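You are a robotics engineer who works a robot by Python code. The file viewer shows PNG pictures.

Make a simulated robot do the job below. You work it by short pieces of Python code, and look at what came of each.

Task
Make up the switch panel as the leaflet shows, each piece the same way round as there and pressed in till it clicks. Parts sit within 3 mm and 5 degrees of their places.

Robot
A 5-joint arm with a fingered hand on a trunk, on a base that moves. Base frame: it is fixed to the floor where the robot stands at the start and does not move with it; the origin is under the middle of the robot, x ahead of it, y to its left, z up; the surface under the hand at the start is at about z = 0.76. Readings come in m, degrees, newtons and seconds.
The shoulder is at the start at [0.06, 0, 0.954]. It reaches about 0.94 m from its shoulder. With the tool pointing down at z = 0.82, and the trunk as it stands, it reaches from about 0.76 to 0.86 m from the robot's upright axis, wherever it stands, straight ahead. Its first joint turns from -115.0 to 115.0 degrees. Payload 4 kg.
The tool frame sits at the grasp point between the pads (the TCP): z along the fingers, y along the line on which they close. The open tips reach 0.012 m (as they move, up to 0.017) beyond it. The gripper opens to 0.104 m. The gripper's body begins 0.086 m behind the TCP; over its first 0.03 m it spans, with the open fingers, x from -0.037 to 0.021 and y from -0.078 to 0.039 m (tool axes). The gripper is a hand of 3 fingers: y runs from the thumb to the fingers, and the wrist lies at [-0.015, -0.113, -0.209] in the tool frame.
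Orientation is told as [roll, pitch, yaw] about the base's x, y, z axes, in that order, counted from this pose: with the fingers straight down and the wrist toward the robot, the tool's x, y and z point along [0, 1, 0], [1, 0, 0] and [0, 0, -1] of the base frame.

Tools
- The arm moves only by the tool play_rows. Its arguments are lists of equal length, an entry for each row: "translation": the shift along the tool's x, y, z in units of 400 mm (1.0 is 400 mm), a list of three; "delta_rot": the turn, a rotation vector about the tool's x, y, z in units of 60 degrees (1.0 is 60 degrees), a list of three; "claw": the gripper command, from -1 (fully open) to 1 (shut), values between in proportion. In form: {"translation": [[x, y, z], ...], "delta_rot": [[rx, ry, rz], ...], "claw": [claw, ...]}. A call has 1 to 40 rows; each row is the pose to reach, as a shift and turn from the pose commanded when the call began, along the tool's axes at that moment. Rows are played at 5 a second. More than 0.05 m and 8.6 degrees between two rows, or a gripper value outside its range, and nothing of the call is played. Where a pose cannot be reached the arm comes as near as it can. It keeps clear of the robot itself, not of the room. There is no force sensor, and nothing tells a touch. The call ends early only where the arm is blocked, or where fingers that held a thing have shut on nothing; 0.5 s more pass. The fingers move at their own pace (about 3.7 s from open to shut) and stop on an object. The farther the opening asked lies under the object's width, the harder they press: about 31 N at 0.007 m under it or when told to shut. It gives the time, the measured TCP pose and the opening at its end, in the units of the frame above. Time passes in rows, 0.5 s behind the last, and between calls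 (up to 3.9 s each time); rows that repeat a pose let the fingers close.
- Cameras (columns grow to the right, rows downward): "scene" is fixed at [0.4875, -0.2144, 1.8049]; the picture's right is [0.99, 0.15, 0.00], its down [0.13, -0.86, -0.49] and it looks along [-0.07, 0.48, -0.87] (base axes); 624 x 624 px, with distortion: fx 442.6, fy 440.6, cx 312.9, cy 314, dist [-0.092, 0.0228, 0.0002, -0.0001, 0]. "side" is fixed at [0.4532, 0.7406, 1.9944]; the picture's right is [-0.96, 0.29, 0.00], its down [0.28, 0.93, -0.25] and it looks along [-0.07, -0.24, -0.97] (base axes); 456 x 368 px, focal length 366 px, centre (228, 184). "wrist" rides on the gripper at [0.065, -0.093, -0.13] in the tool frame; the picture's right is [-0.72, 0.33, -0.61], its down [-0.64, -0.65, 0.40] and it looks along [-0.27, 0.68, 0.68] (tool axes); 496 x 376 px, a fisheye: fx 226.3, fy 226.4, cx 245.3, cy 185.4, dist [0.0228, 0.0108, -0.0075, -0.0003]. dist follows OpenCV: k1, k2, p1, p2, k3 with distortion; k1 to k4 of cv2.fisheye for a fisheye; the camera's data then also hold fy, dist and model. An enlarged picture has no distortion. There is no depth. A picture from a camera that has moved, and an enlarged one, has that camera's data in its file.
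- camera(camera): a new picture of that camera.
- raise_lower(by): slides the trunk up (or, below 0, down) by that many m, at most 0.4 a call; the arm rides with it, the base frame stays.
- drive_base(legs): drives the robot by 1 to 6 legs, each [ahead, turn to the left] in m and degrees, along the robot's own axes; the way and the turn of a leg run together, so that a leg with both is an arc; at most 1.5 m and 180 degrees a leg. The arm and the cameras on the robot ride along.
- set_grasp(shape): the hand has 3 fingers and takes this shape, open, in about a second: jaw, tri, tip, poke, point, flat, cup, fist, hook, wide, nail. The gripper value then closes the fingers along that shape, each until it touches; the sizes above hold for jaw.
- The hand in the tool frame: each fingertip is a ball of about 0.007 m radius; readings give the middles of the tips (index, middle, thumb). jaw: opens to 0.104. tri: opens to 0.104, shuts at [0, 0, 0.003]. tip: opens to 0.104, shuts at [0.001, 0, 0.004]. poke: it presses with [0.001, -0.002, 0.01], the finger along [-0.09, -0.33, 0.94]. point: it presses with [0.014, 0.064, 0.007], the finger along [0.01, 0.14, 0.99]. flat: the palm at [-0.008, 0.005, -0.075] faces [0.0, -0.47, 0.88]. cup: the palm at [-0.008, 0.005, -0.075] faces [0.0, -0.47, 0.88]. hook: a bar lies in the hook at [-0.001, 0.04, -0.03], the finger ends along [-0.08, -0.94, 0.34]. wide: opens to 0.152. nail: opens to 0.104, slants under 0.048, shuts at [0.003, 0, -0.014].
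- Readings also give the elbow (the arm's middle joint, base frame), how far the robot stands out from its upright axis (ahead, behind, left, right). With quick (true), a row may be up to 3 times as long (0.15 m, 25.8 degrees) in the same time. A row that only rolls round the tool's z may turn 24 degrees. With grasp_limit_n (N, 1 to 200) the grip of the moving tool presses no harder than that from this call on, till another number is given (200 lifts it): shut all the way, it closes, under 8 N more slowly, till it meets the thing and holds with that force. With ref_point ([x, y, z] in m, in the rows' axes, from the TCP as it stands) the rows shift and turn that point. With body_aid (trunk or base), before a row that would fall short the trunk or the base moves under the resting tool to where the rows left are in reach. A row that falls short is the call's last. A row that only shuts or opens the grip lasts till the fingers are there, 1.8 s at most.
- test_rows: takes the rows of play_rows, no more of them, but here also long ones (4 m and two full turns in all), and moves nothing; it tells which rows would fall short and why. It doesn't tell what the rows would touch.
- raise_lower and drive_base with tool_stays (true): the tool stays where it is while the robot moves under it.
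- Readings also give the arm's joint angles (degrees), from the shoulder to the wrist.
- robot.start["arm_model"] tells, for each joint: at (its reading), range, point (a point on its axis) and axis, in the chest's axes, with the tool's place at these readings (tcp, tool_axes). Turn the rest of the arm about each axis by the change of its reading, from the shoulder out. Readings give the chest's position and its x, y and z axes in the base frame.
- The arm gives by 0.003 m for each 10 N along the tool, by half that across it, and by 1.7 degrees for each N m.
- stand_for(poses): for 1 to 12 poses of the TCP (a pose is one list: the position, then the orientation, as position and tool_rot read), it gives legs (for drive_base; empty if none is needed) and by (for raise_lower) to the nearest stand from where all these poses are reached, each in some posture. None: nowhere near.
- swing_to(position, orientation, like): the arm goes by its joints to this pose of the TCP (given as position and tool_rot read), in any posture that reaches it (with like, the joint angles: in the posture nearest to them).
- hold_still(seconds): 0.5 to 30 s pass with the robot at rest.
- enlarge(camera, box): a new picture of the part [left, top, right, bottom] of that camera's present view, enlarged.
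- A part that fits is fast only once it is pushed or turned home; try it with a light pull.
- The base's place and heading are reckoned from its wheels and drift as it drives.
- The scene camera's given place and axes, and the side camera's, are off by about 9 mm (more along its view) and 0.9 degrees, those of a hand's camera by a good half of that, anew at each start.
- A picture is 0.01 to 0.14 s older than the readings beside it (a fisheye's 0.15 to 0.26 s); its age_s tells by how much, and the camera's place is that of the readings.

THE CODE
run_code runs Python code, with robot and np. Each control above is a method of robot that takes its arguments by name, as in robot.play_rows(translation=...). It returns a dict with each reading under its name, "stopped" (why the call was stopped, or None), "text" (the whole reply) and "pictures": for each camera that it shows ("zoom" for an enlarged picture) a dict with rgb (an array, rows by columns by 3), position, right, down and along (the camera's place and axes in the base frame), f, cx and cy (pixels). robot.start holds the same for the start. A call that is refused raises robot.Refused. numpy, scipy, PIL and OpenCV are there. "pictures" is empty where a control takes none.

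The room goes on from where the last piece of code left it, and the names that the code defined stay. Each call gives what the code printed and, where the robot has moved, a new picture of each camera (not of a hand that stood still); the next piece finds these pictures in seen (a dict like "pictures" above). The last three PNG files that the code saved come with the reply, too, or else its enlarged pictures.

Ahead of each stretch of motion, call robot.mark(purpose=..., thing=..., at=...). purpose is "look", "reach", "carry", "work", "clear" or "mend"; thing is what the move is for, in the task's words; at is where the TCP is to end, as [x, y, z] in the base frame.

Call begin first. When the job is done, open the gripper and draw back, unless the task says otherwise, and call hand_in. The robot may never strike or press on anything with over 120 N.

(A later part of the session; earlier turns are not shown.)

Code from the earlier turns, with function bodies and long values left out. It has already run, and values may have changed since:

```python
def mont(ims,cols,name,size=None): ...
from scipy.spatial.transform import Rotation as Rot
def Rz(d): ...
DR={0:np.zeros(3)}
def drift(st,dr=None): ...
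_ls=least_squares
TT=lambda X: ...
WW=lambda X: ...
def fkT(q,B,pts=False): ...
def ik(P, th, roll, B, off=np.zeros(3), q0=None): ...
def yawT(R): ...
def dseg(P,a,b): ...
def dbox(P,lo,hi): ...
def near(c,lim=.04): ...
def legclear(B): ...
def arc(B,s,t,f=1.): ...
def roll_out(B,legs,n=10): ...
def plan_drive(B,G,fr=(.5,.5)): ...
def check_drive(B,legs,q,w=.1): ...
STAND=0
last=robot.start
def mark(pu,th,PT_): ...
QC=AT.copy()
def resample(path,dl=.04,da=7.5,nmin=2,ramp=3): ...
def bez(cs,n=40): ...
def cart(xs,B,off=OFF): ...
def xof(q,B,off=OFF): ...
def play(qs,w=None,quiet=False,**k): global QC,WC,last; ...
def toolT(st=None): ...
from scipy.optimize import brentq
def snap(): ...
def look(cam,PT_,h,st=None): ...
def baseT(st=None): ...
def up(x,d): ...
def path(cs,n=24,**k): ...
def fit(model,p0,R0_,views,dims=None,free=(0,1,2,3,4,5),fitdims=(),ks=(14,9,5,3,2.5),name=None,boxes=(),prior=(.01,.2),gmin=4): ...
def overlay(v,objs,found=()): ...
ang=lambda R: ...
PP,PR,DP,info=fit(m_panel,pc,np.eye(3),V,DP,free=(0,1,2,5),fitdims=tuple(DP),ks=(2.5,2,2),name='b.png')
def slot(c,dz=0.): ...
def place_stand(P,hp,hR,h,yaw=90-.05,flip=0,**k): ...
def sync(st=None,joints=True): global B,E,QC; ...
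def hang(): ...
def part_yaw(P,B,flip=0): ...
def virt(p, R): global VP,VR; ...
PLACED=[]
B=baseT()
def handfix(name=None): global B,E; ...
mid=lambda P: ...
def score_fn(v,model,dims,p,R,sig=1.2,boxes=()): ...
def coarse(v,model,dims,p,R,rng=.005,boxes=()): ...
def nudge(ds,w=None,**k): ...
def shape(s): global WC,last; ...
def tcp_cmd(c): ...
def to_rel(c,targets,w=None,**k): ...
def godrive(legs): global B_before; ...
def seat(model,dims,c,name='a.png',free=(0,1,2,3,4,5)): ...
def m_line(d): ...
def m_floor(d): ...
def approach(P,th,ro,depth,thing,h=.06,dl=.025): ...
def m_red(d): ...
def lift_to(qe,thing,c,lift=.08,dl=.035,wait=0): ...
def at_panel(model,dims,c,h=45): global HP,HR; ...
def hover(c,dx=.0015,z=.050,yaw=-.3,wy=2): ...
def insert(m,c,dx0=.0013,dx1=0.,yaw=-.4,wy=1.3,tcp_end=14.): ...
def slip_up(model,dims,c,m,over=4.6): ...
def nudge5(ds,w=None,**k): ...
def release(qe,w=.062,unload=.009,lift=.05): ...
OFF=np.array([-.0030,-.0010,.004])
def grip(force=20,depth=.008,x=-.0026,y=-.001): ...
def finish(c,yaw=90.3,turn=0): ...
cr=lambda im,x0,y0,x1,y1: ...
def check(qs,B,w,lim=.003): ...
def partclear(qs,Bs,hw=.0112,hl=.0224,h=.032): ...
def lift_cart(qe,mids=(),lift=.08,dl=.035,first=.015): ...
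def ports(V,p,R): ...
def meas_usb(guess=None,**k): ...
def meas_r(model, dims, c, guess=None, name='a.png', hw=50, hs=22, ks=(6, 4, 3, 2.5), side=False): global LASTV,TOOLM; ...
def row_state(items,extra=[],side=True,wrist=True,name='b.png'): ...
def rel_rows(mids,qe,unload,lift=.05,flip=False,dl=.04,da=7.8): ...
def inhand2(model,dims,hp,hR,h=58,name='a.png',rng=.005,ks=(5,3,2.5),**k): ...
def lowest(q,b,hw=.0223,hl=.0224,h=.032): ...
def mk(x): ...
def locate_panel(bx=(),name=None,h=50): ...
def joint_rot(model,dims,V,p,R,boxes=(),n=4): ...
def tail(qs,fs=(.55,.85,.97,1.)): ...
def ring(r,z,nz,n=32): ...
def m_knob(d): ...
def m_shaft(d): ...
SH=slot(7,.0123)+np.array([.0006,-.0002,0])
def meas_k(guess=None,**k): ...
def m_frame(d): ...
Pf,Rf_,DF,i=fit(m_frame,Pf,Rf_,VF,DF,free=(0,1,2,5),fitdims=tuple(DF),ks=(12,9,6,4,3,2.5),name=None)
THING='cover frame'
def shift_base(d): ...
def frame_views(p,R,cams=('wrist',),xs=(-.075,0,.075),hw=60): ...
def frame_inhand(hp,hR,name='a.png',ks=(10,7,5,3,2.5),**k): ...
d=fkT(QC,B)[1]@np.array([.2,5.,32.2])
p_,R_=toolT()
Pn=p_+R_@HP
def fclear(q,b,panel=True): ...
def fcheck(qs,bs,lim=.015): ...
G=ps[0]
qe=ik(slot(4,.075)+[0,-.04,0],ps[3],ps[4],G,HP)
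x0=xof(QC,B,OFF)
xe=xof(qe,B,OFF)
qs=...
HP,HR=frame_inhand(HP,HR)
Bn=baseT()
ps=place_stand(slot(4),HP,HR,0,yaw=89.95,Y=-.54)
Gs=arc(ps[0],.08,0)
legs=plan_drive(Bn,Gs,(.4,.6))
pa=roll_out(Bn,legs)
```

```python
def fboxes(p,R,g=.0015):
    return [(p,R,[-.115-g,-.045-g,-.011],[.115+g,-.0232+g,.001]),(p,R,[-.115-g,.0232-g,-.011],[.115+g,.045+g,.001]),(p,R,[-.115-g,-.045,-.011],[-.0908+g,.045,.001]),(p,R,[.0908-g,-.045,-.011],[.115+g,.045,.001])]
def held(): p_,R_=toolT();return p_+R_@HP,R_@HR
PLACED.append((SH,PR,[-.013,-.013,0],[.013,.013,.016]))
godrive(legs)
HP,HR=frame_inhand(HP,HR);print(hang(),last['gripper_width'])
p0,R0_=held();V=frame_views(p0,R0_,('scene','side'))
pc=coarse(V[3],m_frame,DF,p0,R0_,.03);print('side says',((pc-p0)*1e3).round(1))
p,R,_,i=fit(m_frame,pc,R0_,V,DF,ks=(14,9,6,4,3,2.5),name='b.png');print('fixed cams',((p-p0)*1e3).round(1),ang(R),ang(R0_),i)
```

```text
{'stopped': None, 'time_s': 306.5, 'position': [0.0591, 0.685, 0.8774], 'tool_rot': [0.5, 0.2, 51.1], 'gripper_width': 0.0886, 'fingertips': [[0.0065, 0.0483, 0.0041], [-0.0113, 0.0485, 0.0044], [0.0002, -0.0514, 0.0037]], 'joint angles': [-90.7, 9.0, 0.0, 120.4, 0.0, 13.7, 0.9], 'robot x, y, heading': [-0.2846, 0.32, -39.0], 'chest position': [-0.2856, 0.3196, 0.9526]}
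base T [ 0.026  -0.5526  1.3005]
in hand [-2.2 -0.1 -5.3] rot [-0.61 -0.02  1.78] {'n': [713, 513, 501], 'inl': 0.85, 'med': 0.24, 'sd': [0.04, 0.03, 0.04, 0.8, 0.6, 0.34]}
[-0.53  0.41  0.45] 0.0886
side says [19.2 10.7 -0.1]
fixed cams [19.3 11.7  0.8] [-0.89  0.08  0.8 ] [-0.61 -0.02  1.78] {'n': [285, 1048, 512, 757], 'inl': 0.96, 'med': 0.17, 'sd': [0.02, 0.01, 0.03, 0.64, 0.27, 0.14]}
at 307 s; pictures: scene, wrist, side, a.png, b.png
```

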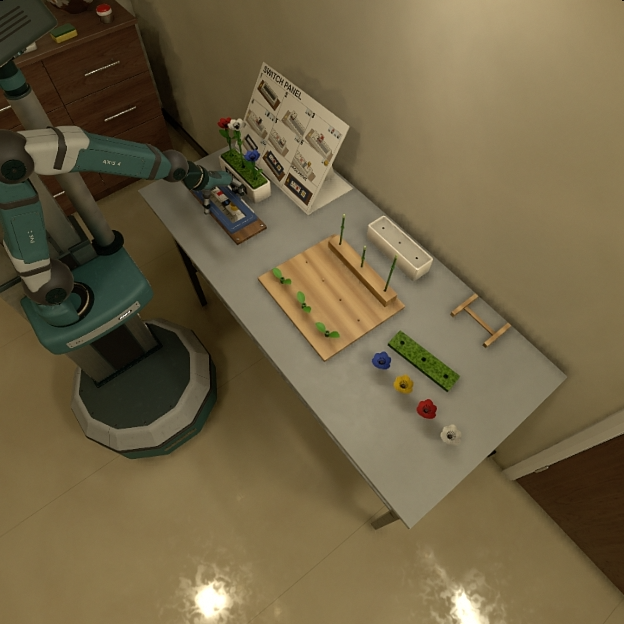

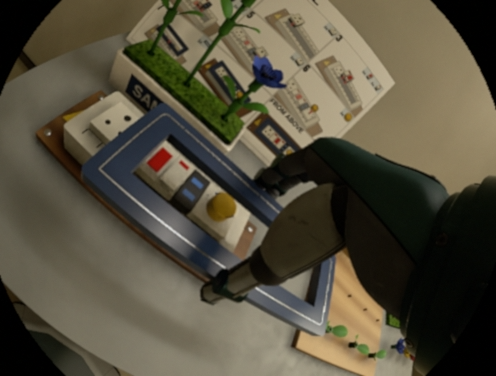

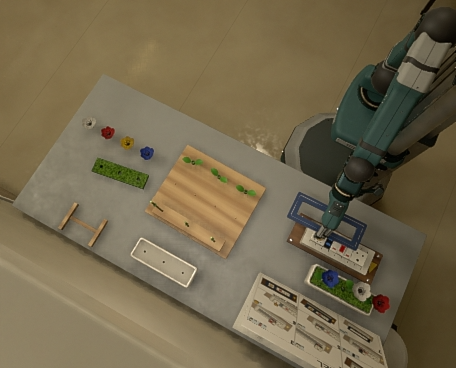

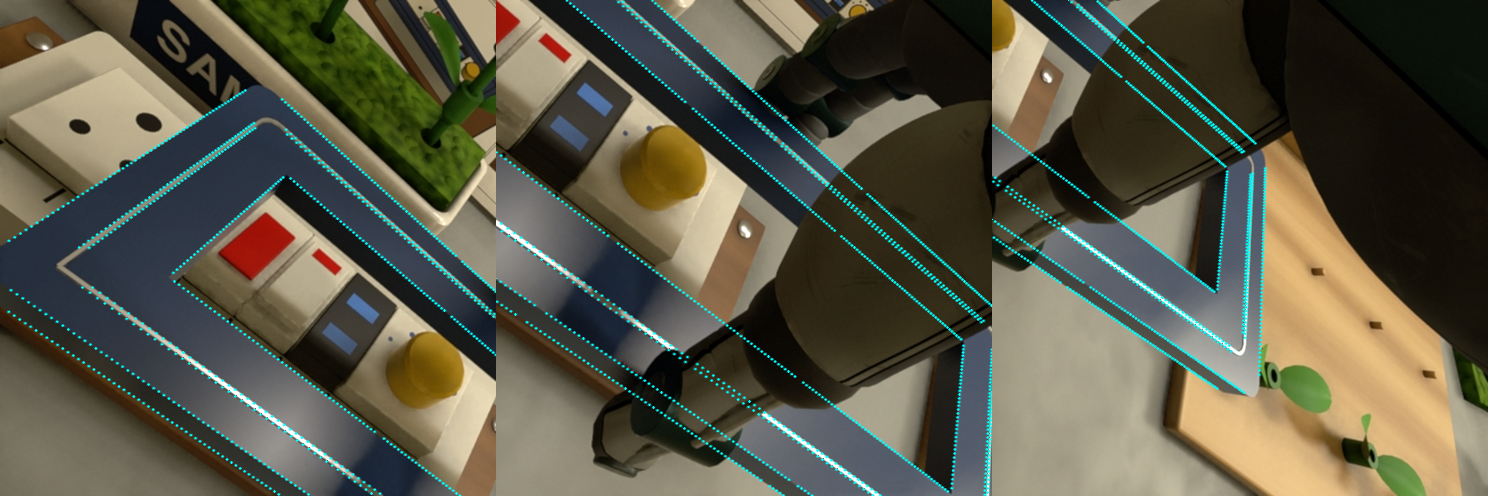

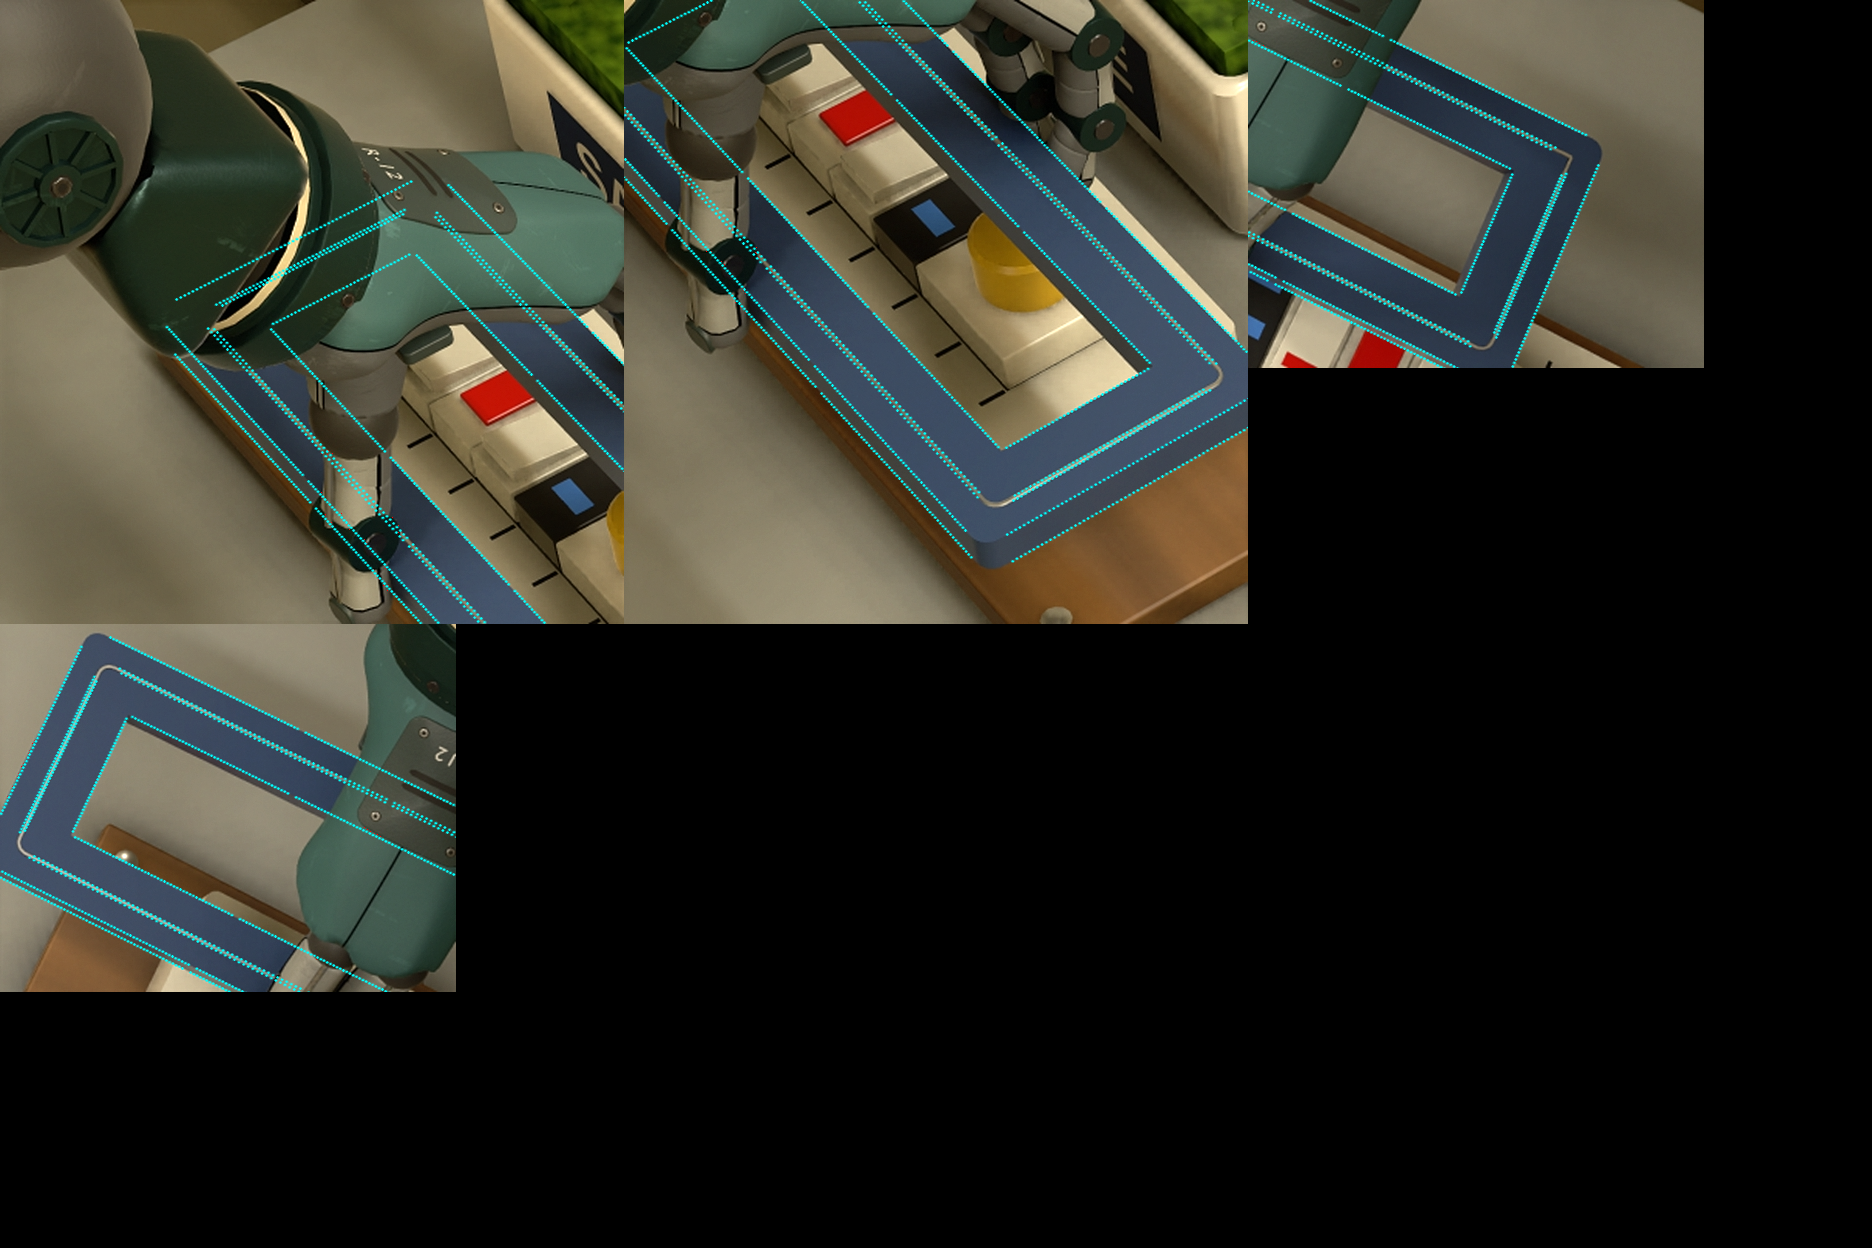

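```python
def rebase(p0,R0_,p,R):
    st=snap();dyaw=yawT(R)-yawT(R0_);Rd,td=drift(st);b=np.array([*st['base'][:2],0]);bT=TT(Rd@b+td);bn=WW(Rz(dyaw)@(bT-p0)+p)
    DR[STAND]=np.array([*(bn-b)[:2],DR[STAND][2]+np.radians(dyaw)]);sync();print('base',B)
def meas_f(guess=None,name='b.png',rng=.004,wrist=False,ks=(7,5,3,2.5)):
    p0,R0_=guess or held();V=frame_views(p0,R0_,('scene','side'))[1:]
    pc=coarse(V[2],m_frame,DF,p0,R0_,rng,PLACED)
    p,R,_,i=fit(m_frame,pc,R0_,V,DF,ks=ks,boxes=PLACED);mont([overlay(v,[(m_frame,DF,p,R)]) for v in V],3,name)
    print('frame top',((p-slot(4))*1e3).round(2),'rot',ang(PR.T@R),i['inl'],i['med'],'corners z',[round((p+R@[x,y,0]-PP)[2]*1e3,2) for x in(-.115,.115) for y in(-.045,.045)],'lag',((toolT()[0]-fkT(QC,B)[0])*1e3).round(1));return p,R
rebase(p0,R0_,p,R);HR=toolT()[1].T@R;print(part_yaw(slot(4,.03),B))
s_=brentq(lambda s:part_yaw(slot(4,.03),arc(B,s,0))-89.95,-.25,.25);legs=[[round(s_,4),0]];check_drive(B,legs,QC,.09);pa=roll_out(B,legs);fcheck([QC]*len(pa),pa);godrive(legs)
p0,R0_=held();p,R=meas_f(rng=.012);rebase(p0,R0_,p,R);HR=toolT()[1].T@R;print(part_yaw(slot(4,.03),B),hang())
```

```text
base [ 0.0367 -0.5404  0.3203]
99.03533830808597
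legs [[-0.0868, 0]] end [-0.0501 -0.5409  0.3203] leg clr 0.106 Y -0.541 -0.54 tcpY max -0.04 {'flowers': 0.058}
frame {'panel': 0.034}
{'stopped': None, 'time_s': 307.9, 'position': [-0.0103, 0.7401, 0.8778], 'tool_rot': [0.5, 0.2, 51.1], 'gripper_width': 0.0869, 'fingertips': [[0.0046, 0.0474, 0.0047], [-0.0112, 0.048, 0.0048], [0.0013, -0.0516, 0.0024]], 'joint angles': [-90.7, 9.0, 0.0, 120.4, 0.0, 13.7, 0.9], 'robot x, y, heading': [-0.3535, 0.3748, -38.7], 'chest position': [-0.3531, 0.3746, 0.9537]}
base T [-0.0504 -0.5405  0.4464]
frame top [ -9.25 -41.96  74.7 ] rot [-0.79  1.44 -0.01] 0.96 0.22 corners z [np.float64(78.22), np.float64(76.98), np.float64(72.42), np.float64(71.18)] lag [-88.2  -1.1  -0.3]
base [-0.057  -0.5396 -0.3926]
91.13486548494933 [0.94 0.59 0.45]
at 308 s; pictures: scene, wrist, side, b.png
```

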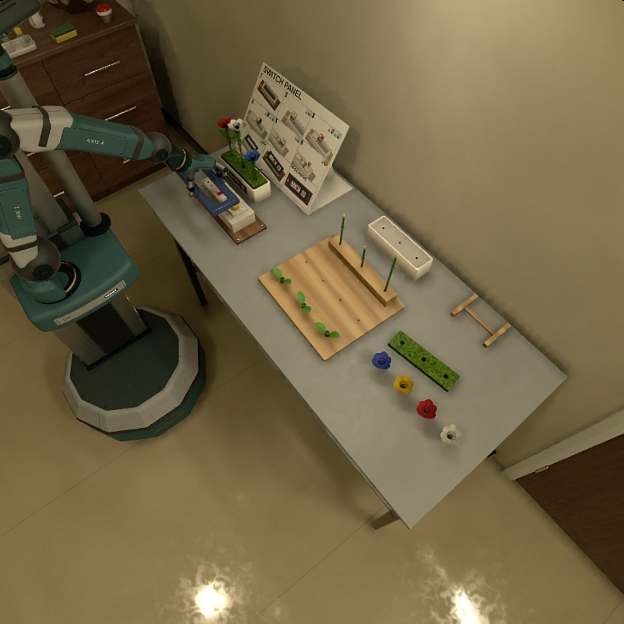

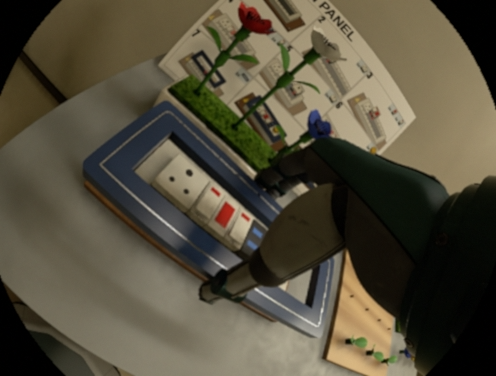

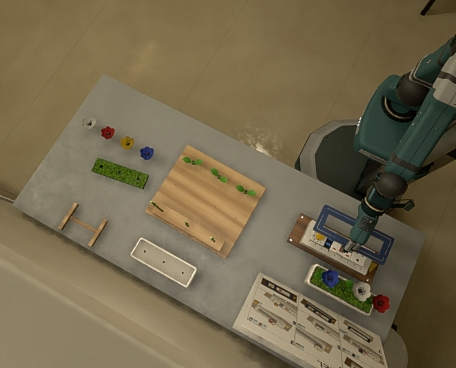

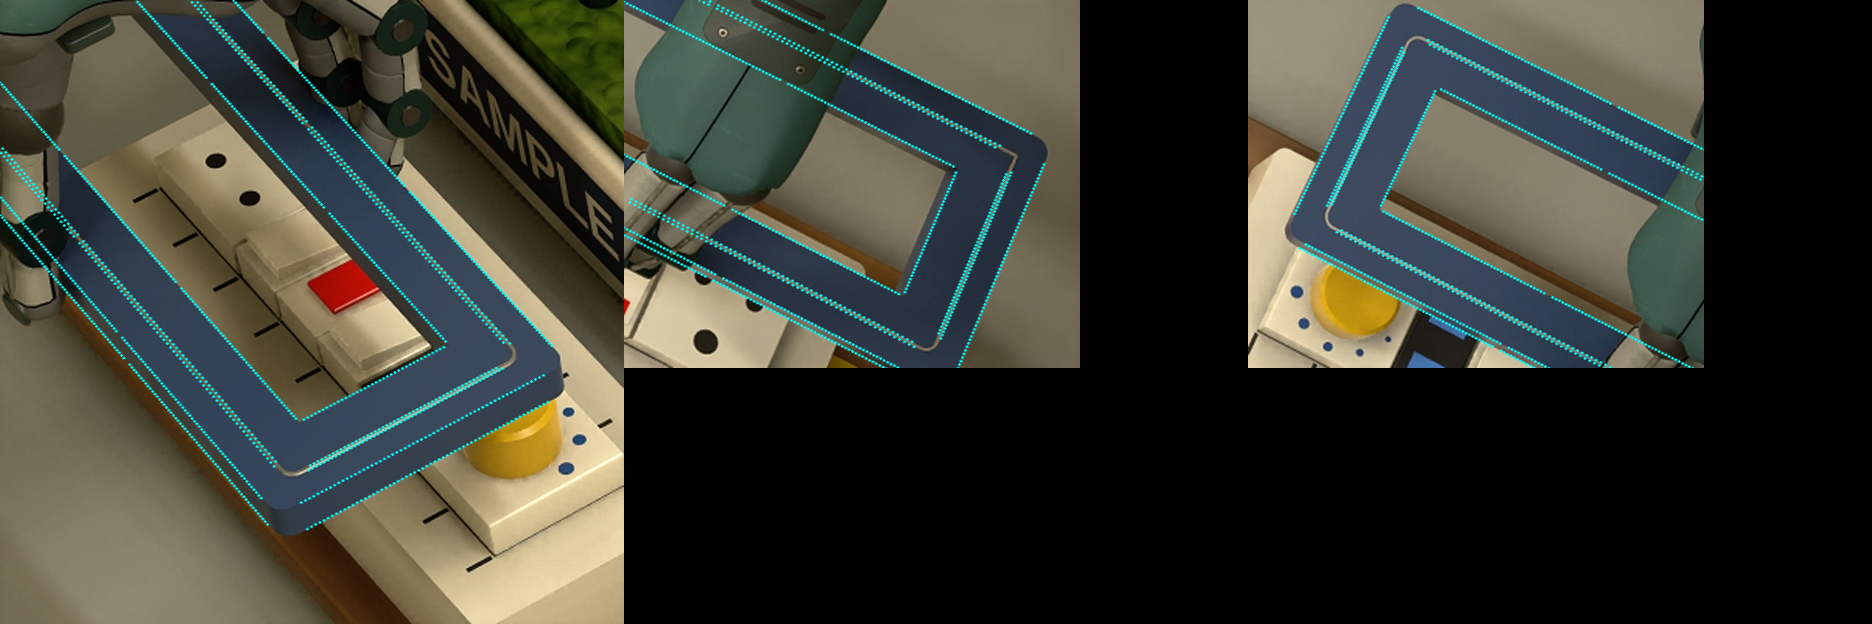

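```python
def aim_f(P,wy=2.,R=None):
    R=PR if R is None else R
    def f(x): e=Rot.from_matrix(fkT(ik(P,x[0],x[1],B,VP,QC),B)[1]@VR@R.T).as_rotvec(degrees=True);return e*[3,1,wy]
    s=_ls(f,xof(QC,B)[3:]+.01,diff_step=1e-4);q=ik(P,*s.x,B,VP,QC);print('left over (tilt x, tilt y, yaw)',(s.fun/[3,1,wy]).round(2),'th, roll',s.x);return q
FC=slot(4)+np.array([.00025,-.0001,0])
virt(p,R);q=aim_f(FC+[0,0,.031],wy=1.5);g=xof(q,B,OFF);x0=xof(QC,B,OFF)
qs=tail(path([up(g,.042),up(g,.025),g],dl=.018,ramp=4));check(qs,B,.088)
print([(np.round((fkT(q,B)[0]+fkT(q,B)[1]@VP-FC)*1e3).tolist()) for q in qs])
play(qs,quiet=True);m=meas_f((FC+[0,0,.031],PR));HPw,HRw=frame_inhand(HP,HR)
```

```text
left over (tilt x, tilt y, yaw) [0.   0.58 0.19] th, roll [142.3104  -0.5186]
11 rows; clearance {'flowers': 0.024, 'planter': 0.02} joint margin [ 21.  28.  27. 101. 171.]
[[-9.0, -38.0, 74.0], [-7.0, -31.0, 74.0], [-5.0, -21.0, 72.0], [-2.0, -8.0, 65.0], [-0.0, -1.0, 53.0], [-0.0, -0.0, 42.0], [-0.0, -0.0, 35.0], [-0.0, 0.0, 33.0], [-0.0, 0.0, 32.0], [-0.0, 0.0, 31.0], [-0.0, -0.0, 31.0]]
frame top [ 0.54 -0.48 31.1 ] rot [-0.58 -0.3   0.98] 0.98 0.21 corners z [np.float64(30.94), np.float64(30.03), np.float64(32.16), np.float64(31.25)] lag [-1.1 -1.  -0.3]
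in hand [-2.3 -0.3 -5.6] rot [-0.23 -0.36  0.2 ] {'n': [703, 537, 506], 'inl': 0.84, 'med': 0.27, 'sd': [0.03, 0.03, 0.04, 0.81, 0.56, 0.29]}
at 310 s; pictures: scene, wrist, side, b.png, a.png
```

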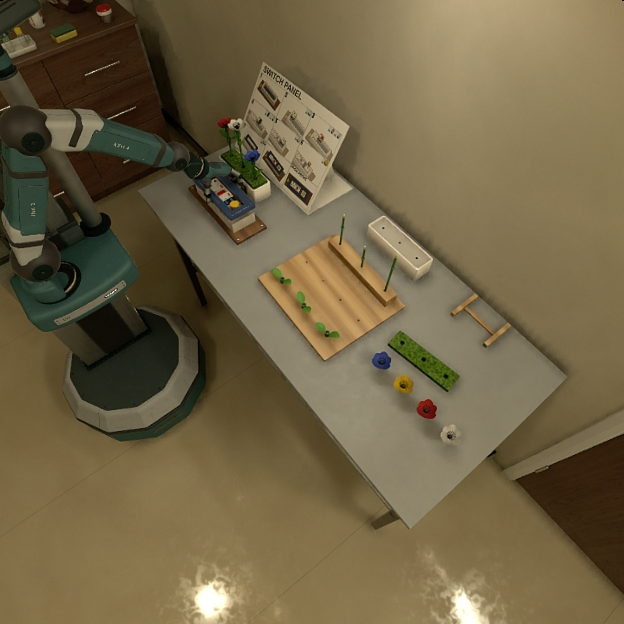

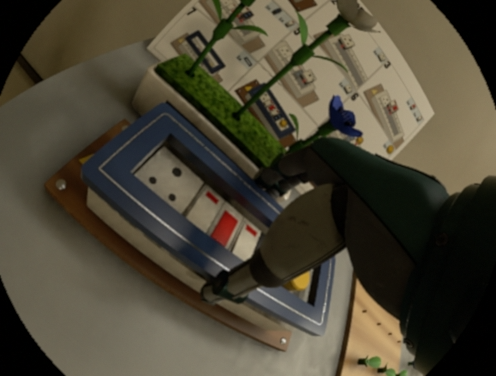

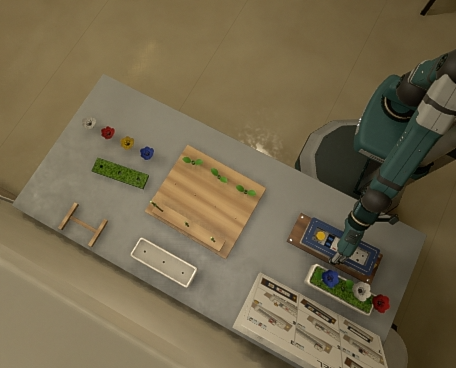

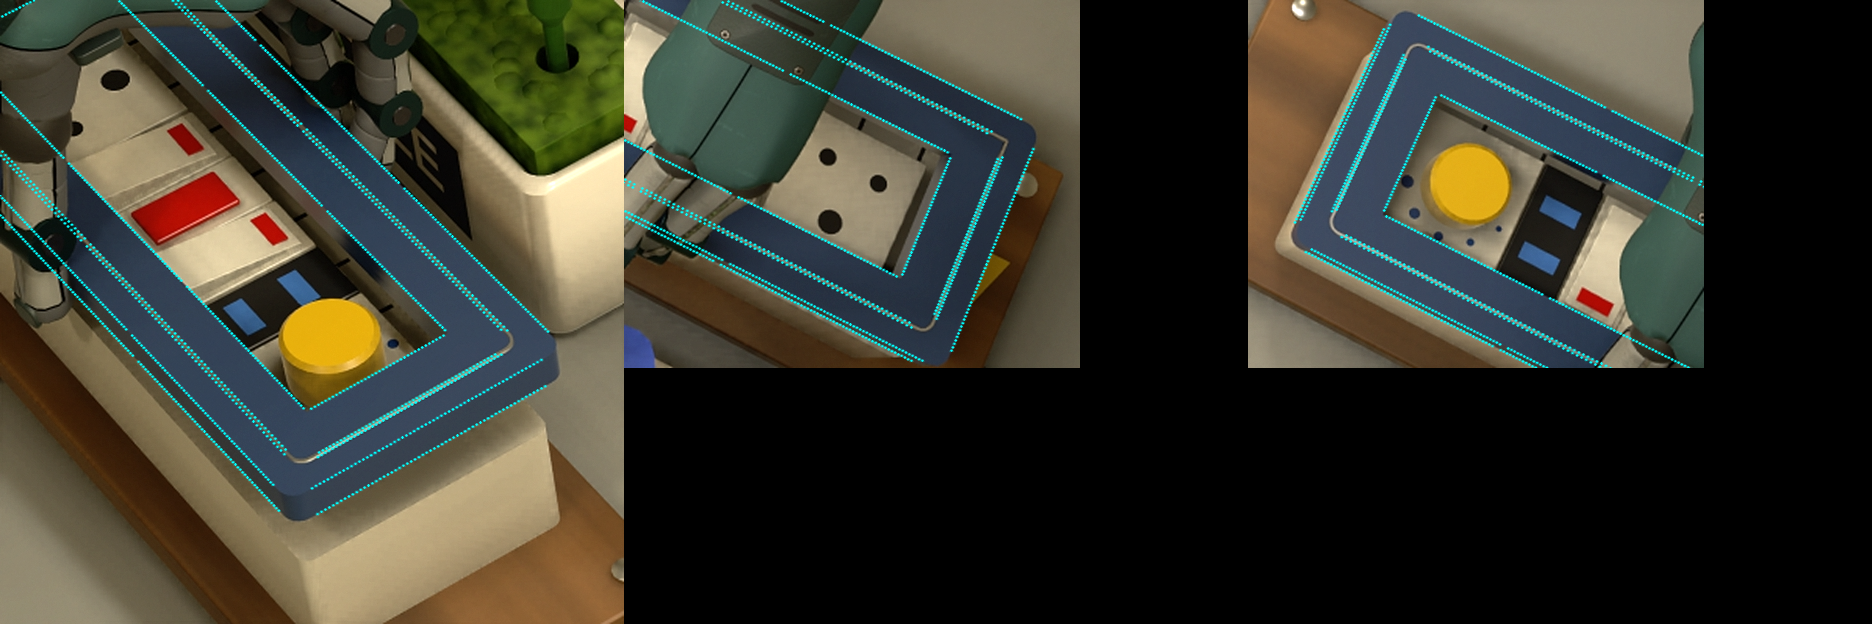

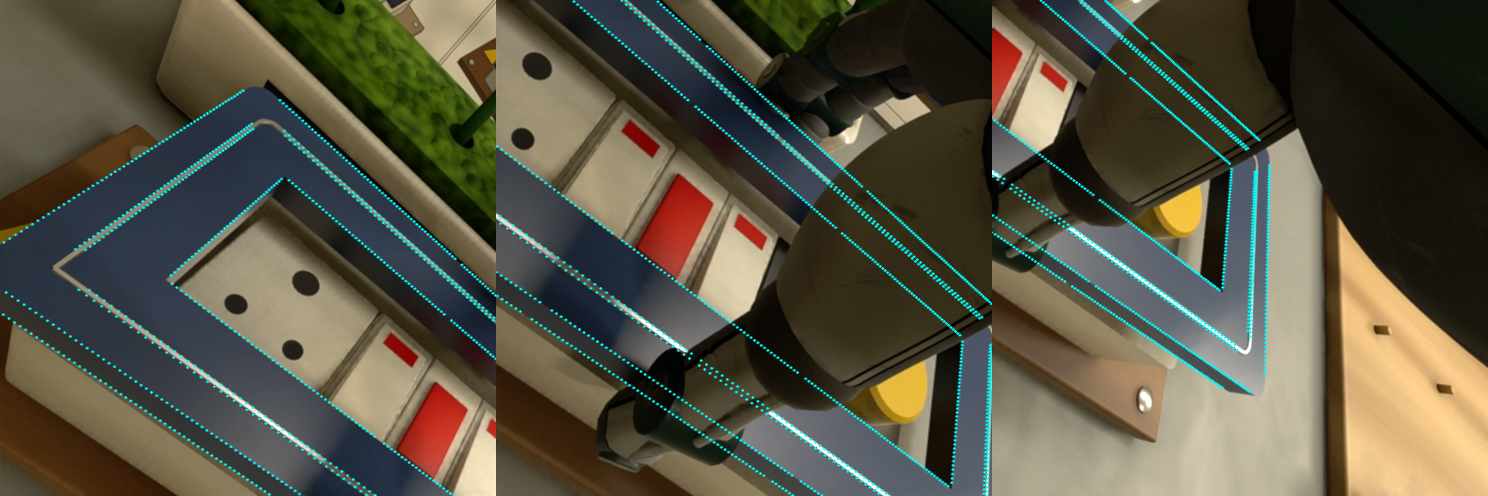

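```python
def go_f(m,zs,fs,wy=6,dxy=(0,0)):
    virt(*m);g=xof(aim_f(FC+[*dxy,.02],wy=wy),B,OFF);x0=xof(QC,B,OFF);xs=[]
    for f,z in zip(fs,zs):
        x=x0+(g-x0)*f;x[2]=g[2]+(z-20)*1e-3;xs.append(x)
    play(cart(xs,B,OFF),quiet=True)
go_f(m,(30,28.2,26.5,25.3,24.7,24.5),(.25,.6,.85,.96,1,1))
m=meas_f((FC+[0,0,.0245],PR))
```

```text
left over (tilt x, tilt y, yaw) [0.   0.41 0.01] th, roll [141.7459   0.6663]
frame top [-0.28  0.49 24.71] rot [-0.19  0.32 -0.05] 0.95 0.17 corners z [np.float64(25.51), np.float64(25.2), np.float64(24.22), np.float64(23.91)] lag [ 0.5 -1.5 -0.1]
at 312 s; pictures: scene, wrist, side, b.png
```

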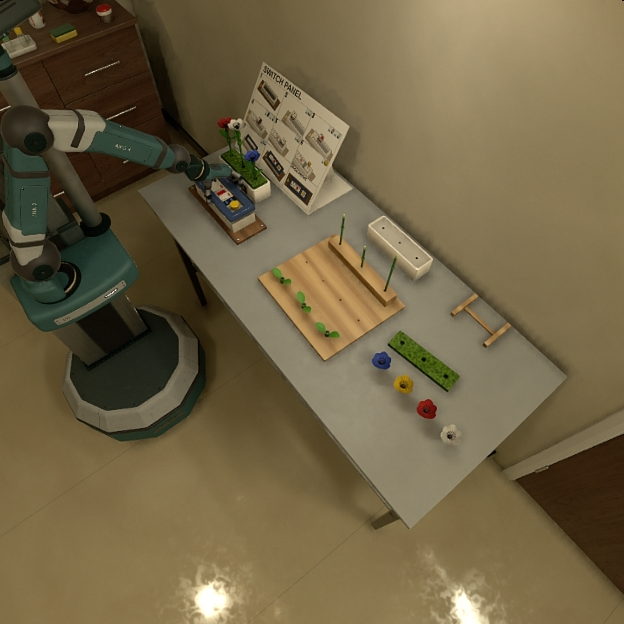

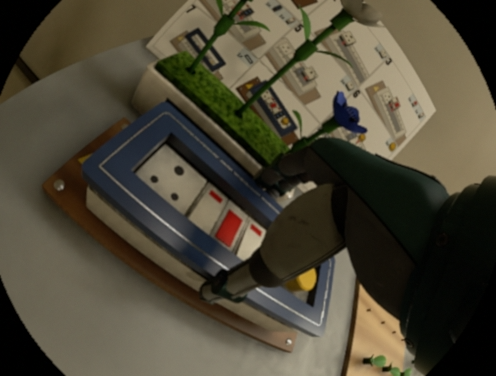

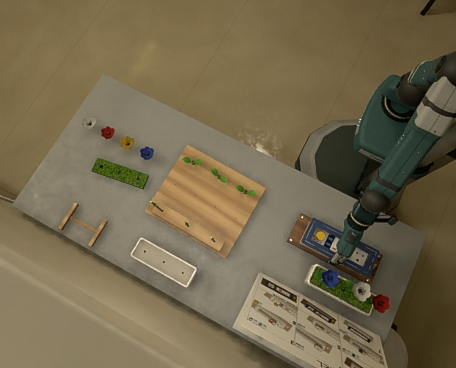

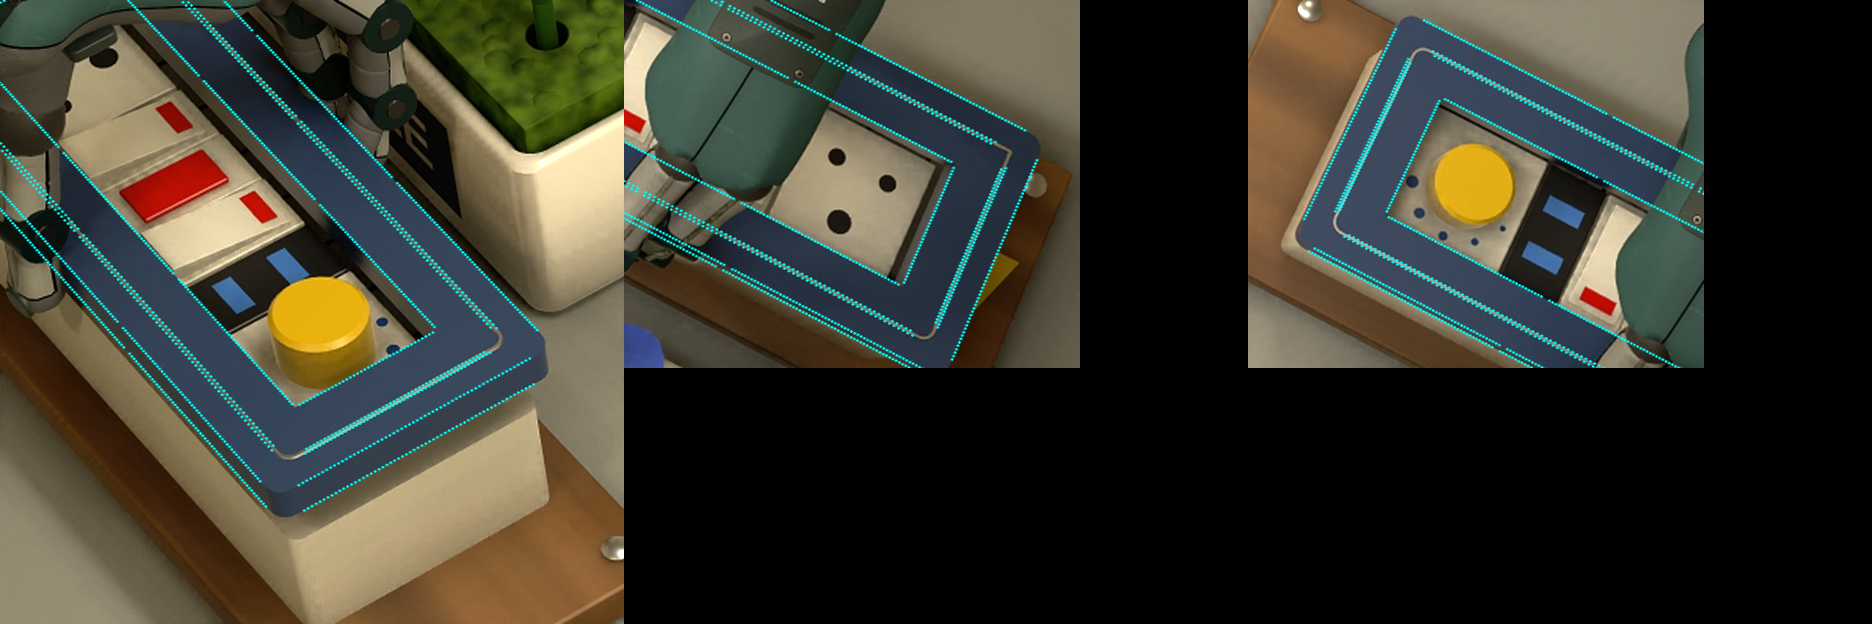

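```python
mark('work',THING,slot(4,.005))
go_f(m,(24.4,23.7,22.8,21.7,20.5,19.3,18.4,18.05,18),(.5,.85,.9,.9,.9,.9,.9,.9,.9))
m=meas_f((FC+[0,0,.0185],PR))
```

```text
left over (tilt x, tilt y, yaw) [0.   0.24 0.  ] th, roll [141.5515   0.5371]
frame top [-0.37  0.06 17.68] rot [-0.02  0.41 -0.11] 0.98 0.19 corners z [np.float64(18.51), np.float64(18.49), np.float64(16.88), np.float64(16.85)] lag [-0.7 -0.8 -1.1]
at 314 s; pictures: scene, wrist, side, b.png
```

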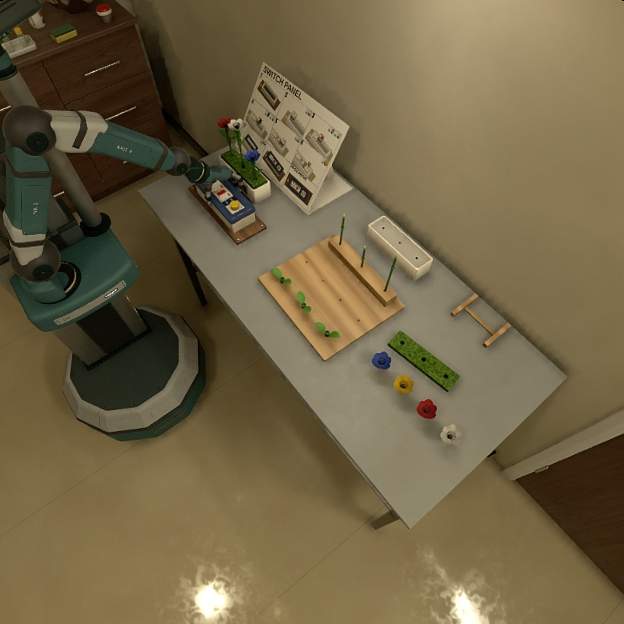

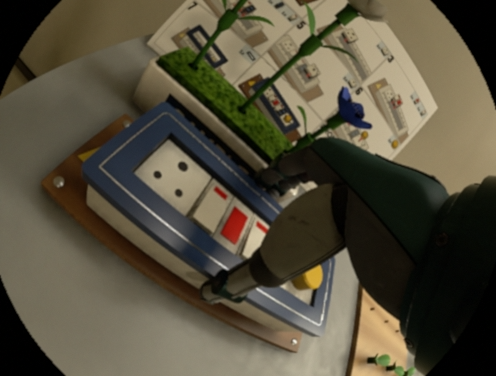

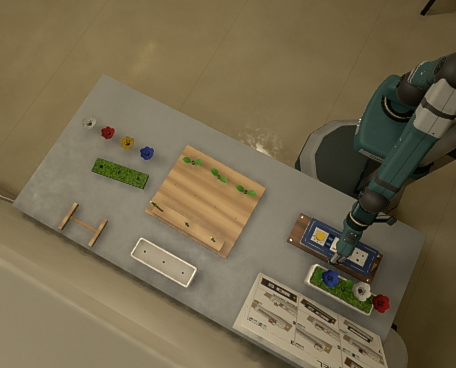

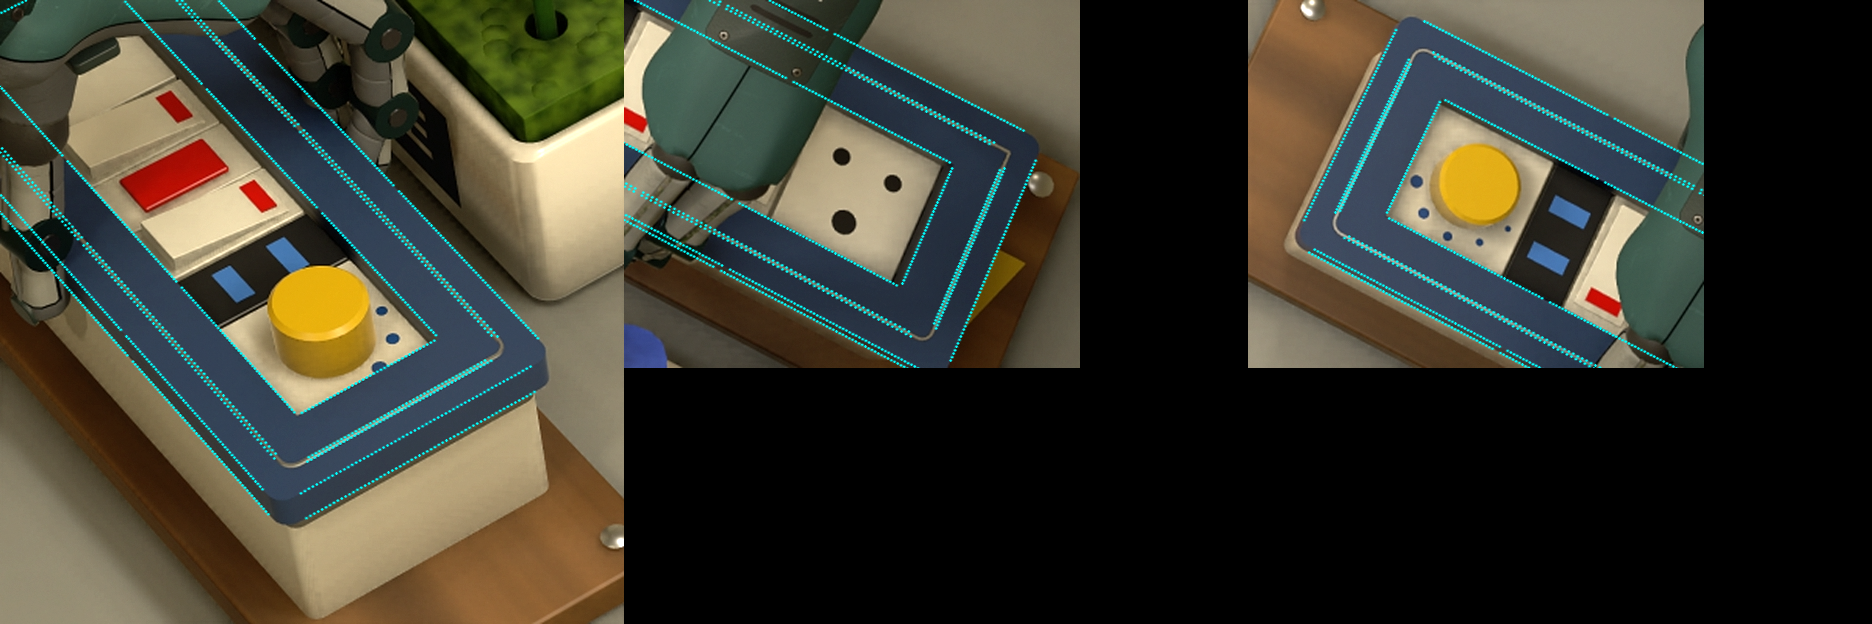

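```python
nudge([(min(.15*d,.5),0,-d) for d in(1,3,5,7,9,11,12.7,13.7,14)],0,grasp_limit_n=26)
m=meas_f((FC+[0,0,.0115],PR),ks=(9,7,5,3,2.5));HPw,HRw=frame_inhand(HP,toolT()[1].T@m[1])
```

```text
t 315.4 w 0.0881 z 0.8123 [[0.0064, 0.0476, 0.0043], [-0.0108, 0.0474, 0.0045], [0.0003, -0.0521, 0.0025]]
frame top [-0.05 -0.21 10.33] rot [-0.03  0.1   0.15] 0.9 0.22 corners z [np.float64(10.54), np.float64(10.5), np.float64(10.15), np.float64(10.11)] lag [-2.5 -1.1  5.1]
in hand [-2.2 -0.3 -6.7] rot [ 0.49 -0.15 -0.73] {'n': [696, 490, 489], 'inl': 0.87, 'med': 0.37, 'sd': [0.04, 0.03, 0.05, 0.93, 0.78, 0.36]}
at 315 s; pictures: scene, wrist, side, b.png, a.png
```

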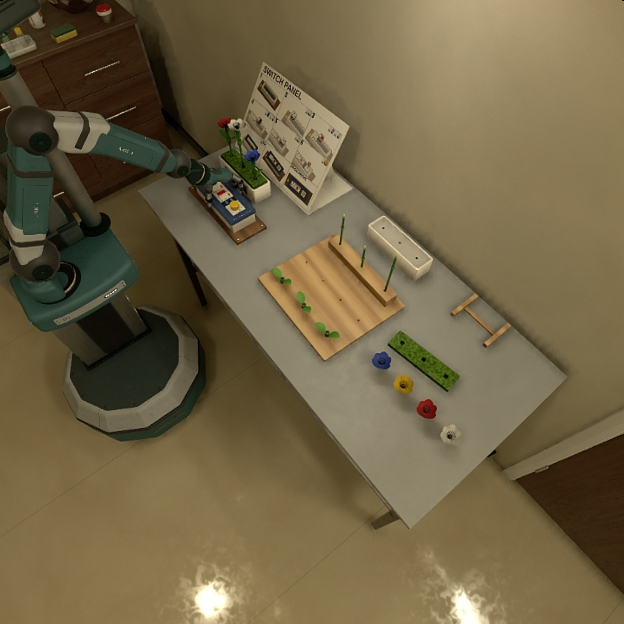

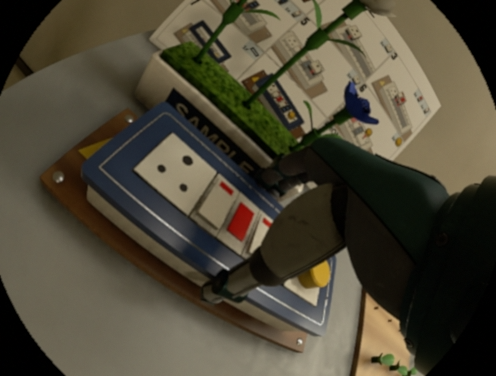

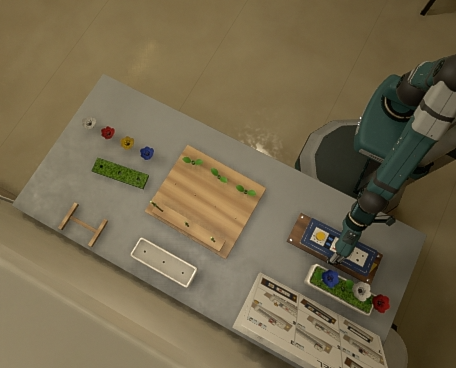

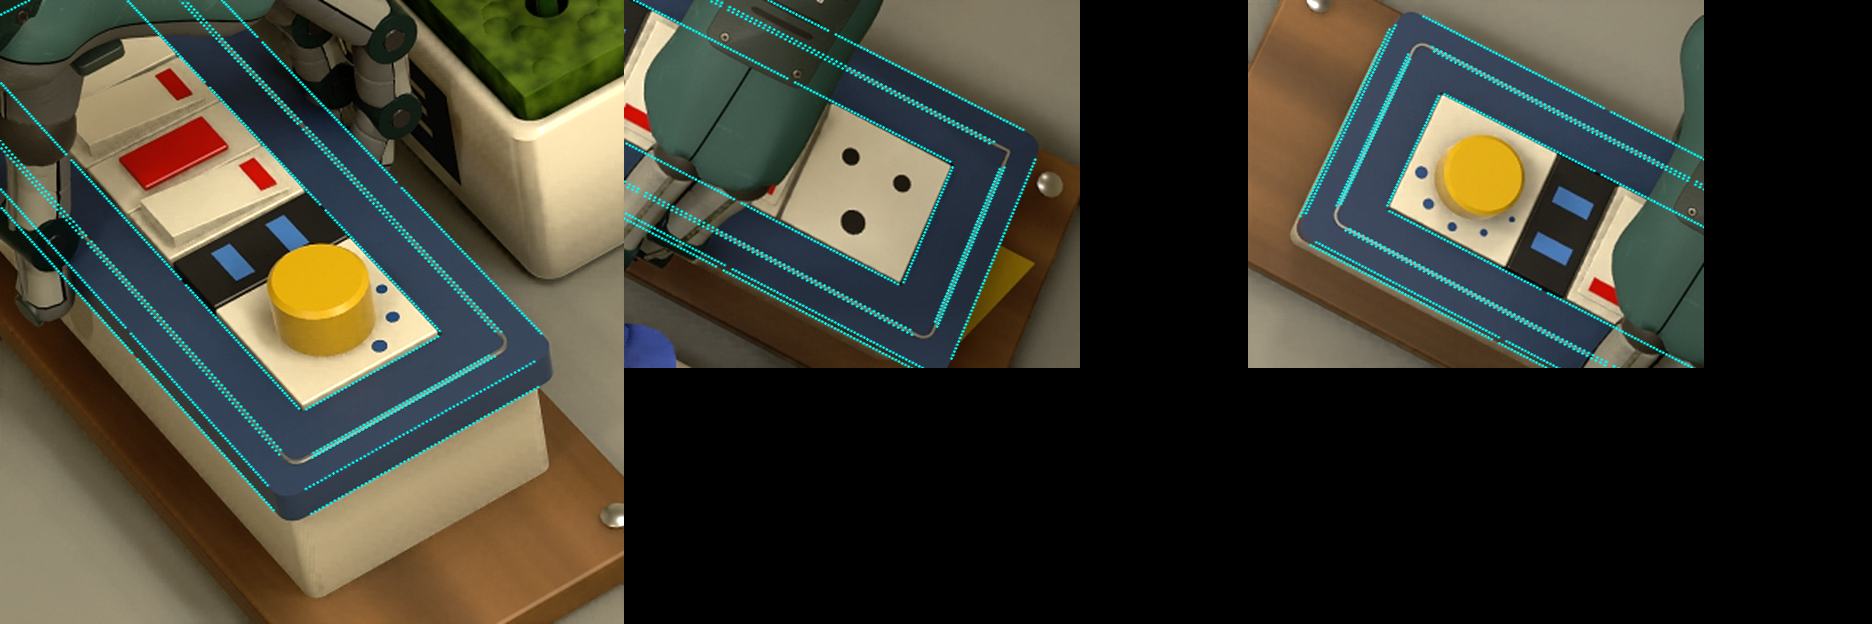

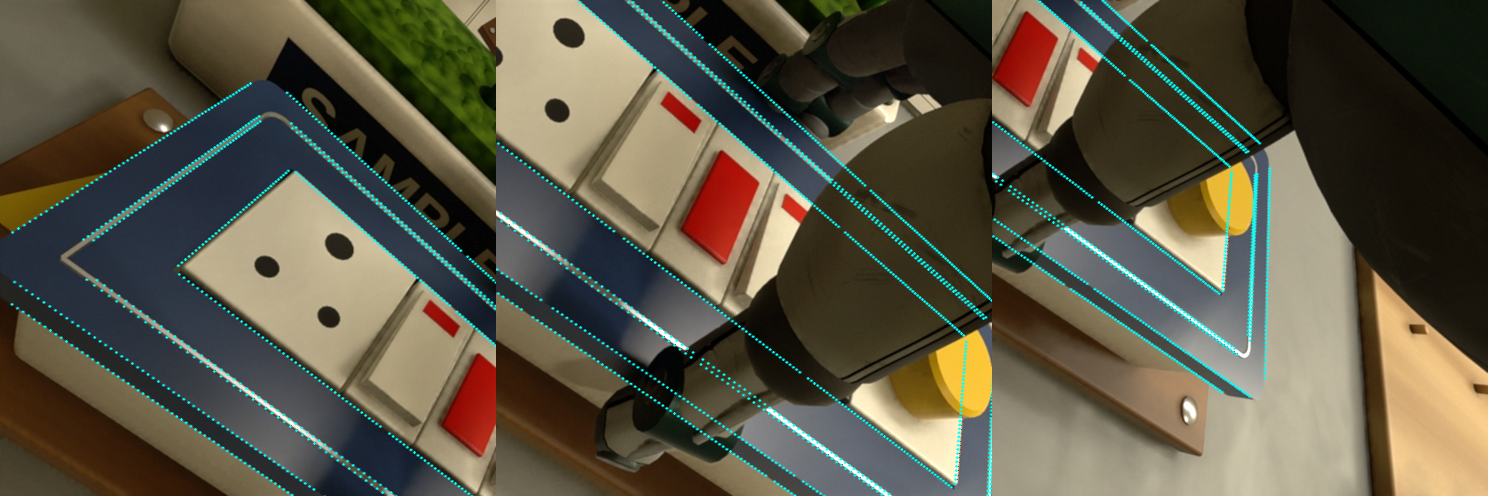

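```python
_mf=m_frame
def m_frame(d):
    e,_=_mf(d);a,b=d['iw']/2+1e-6,d['il']/2+1e-6
    return [x for x in e if not(abs(x[0][0])<=a and abs(x[0][1])<=b and abs(x[1][0])<=a and abs(x[1][1])<=b)],[]
m=meas_f(m,rng=.002,ks=(4,3,2.5))
REF=[look('scene',FC+[.07,0,.01],26),look('side',FC+[-.07,0,.01],16)]
```

```text
frame top [-0.   -0.2  10.43] rot [-0.03  0.12  0.13] 0.99 0.18 corners z [np.float64(10.7), np.float64(10.66), np.float64(10.2), np.float64(10.16)] lag [-2.5 -1.1  5.1]
at 315 s; pictures: b.png
```

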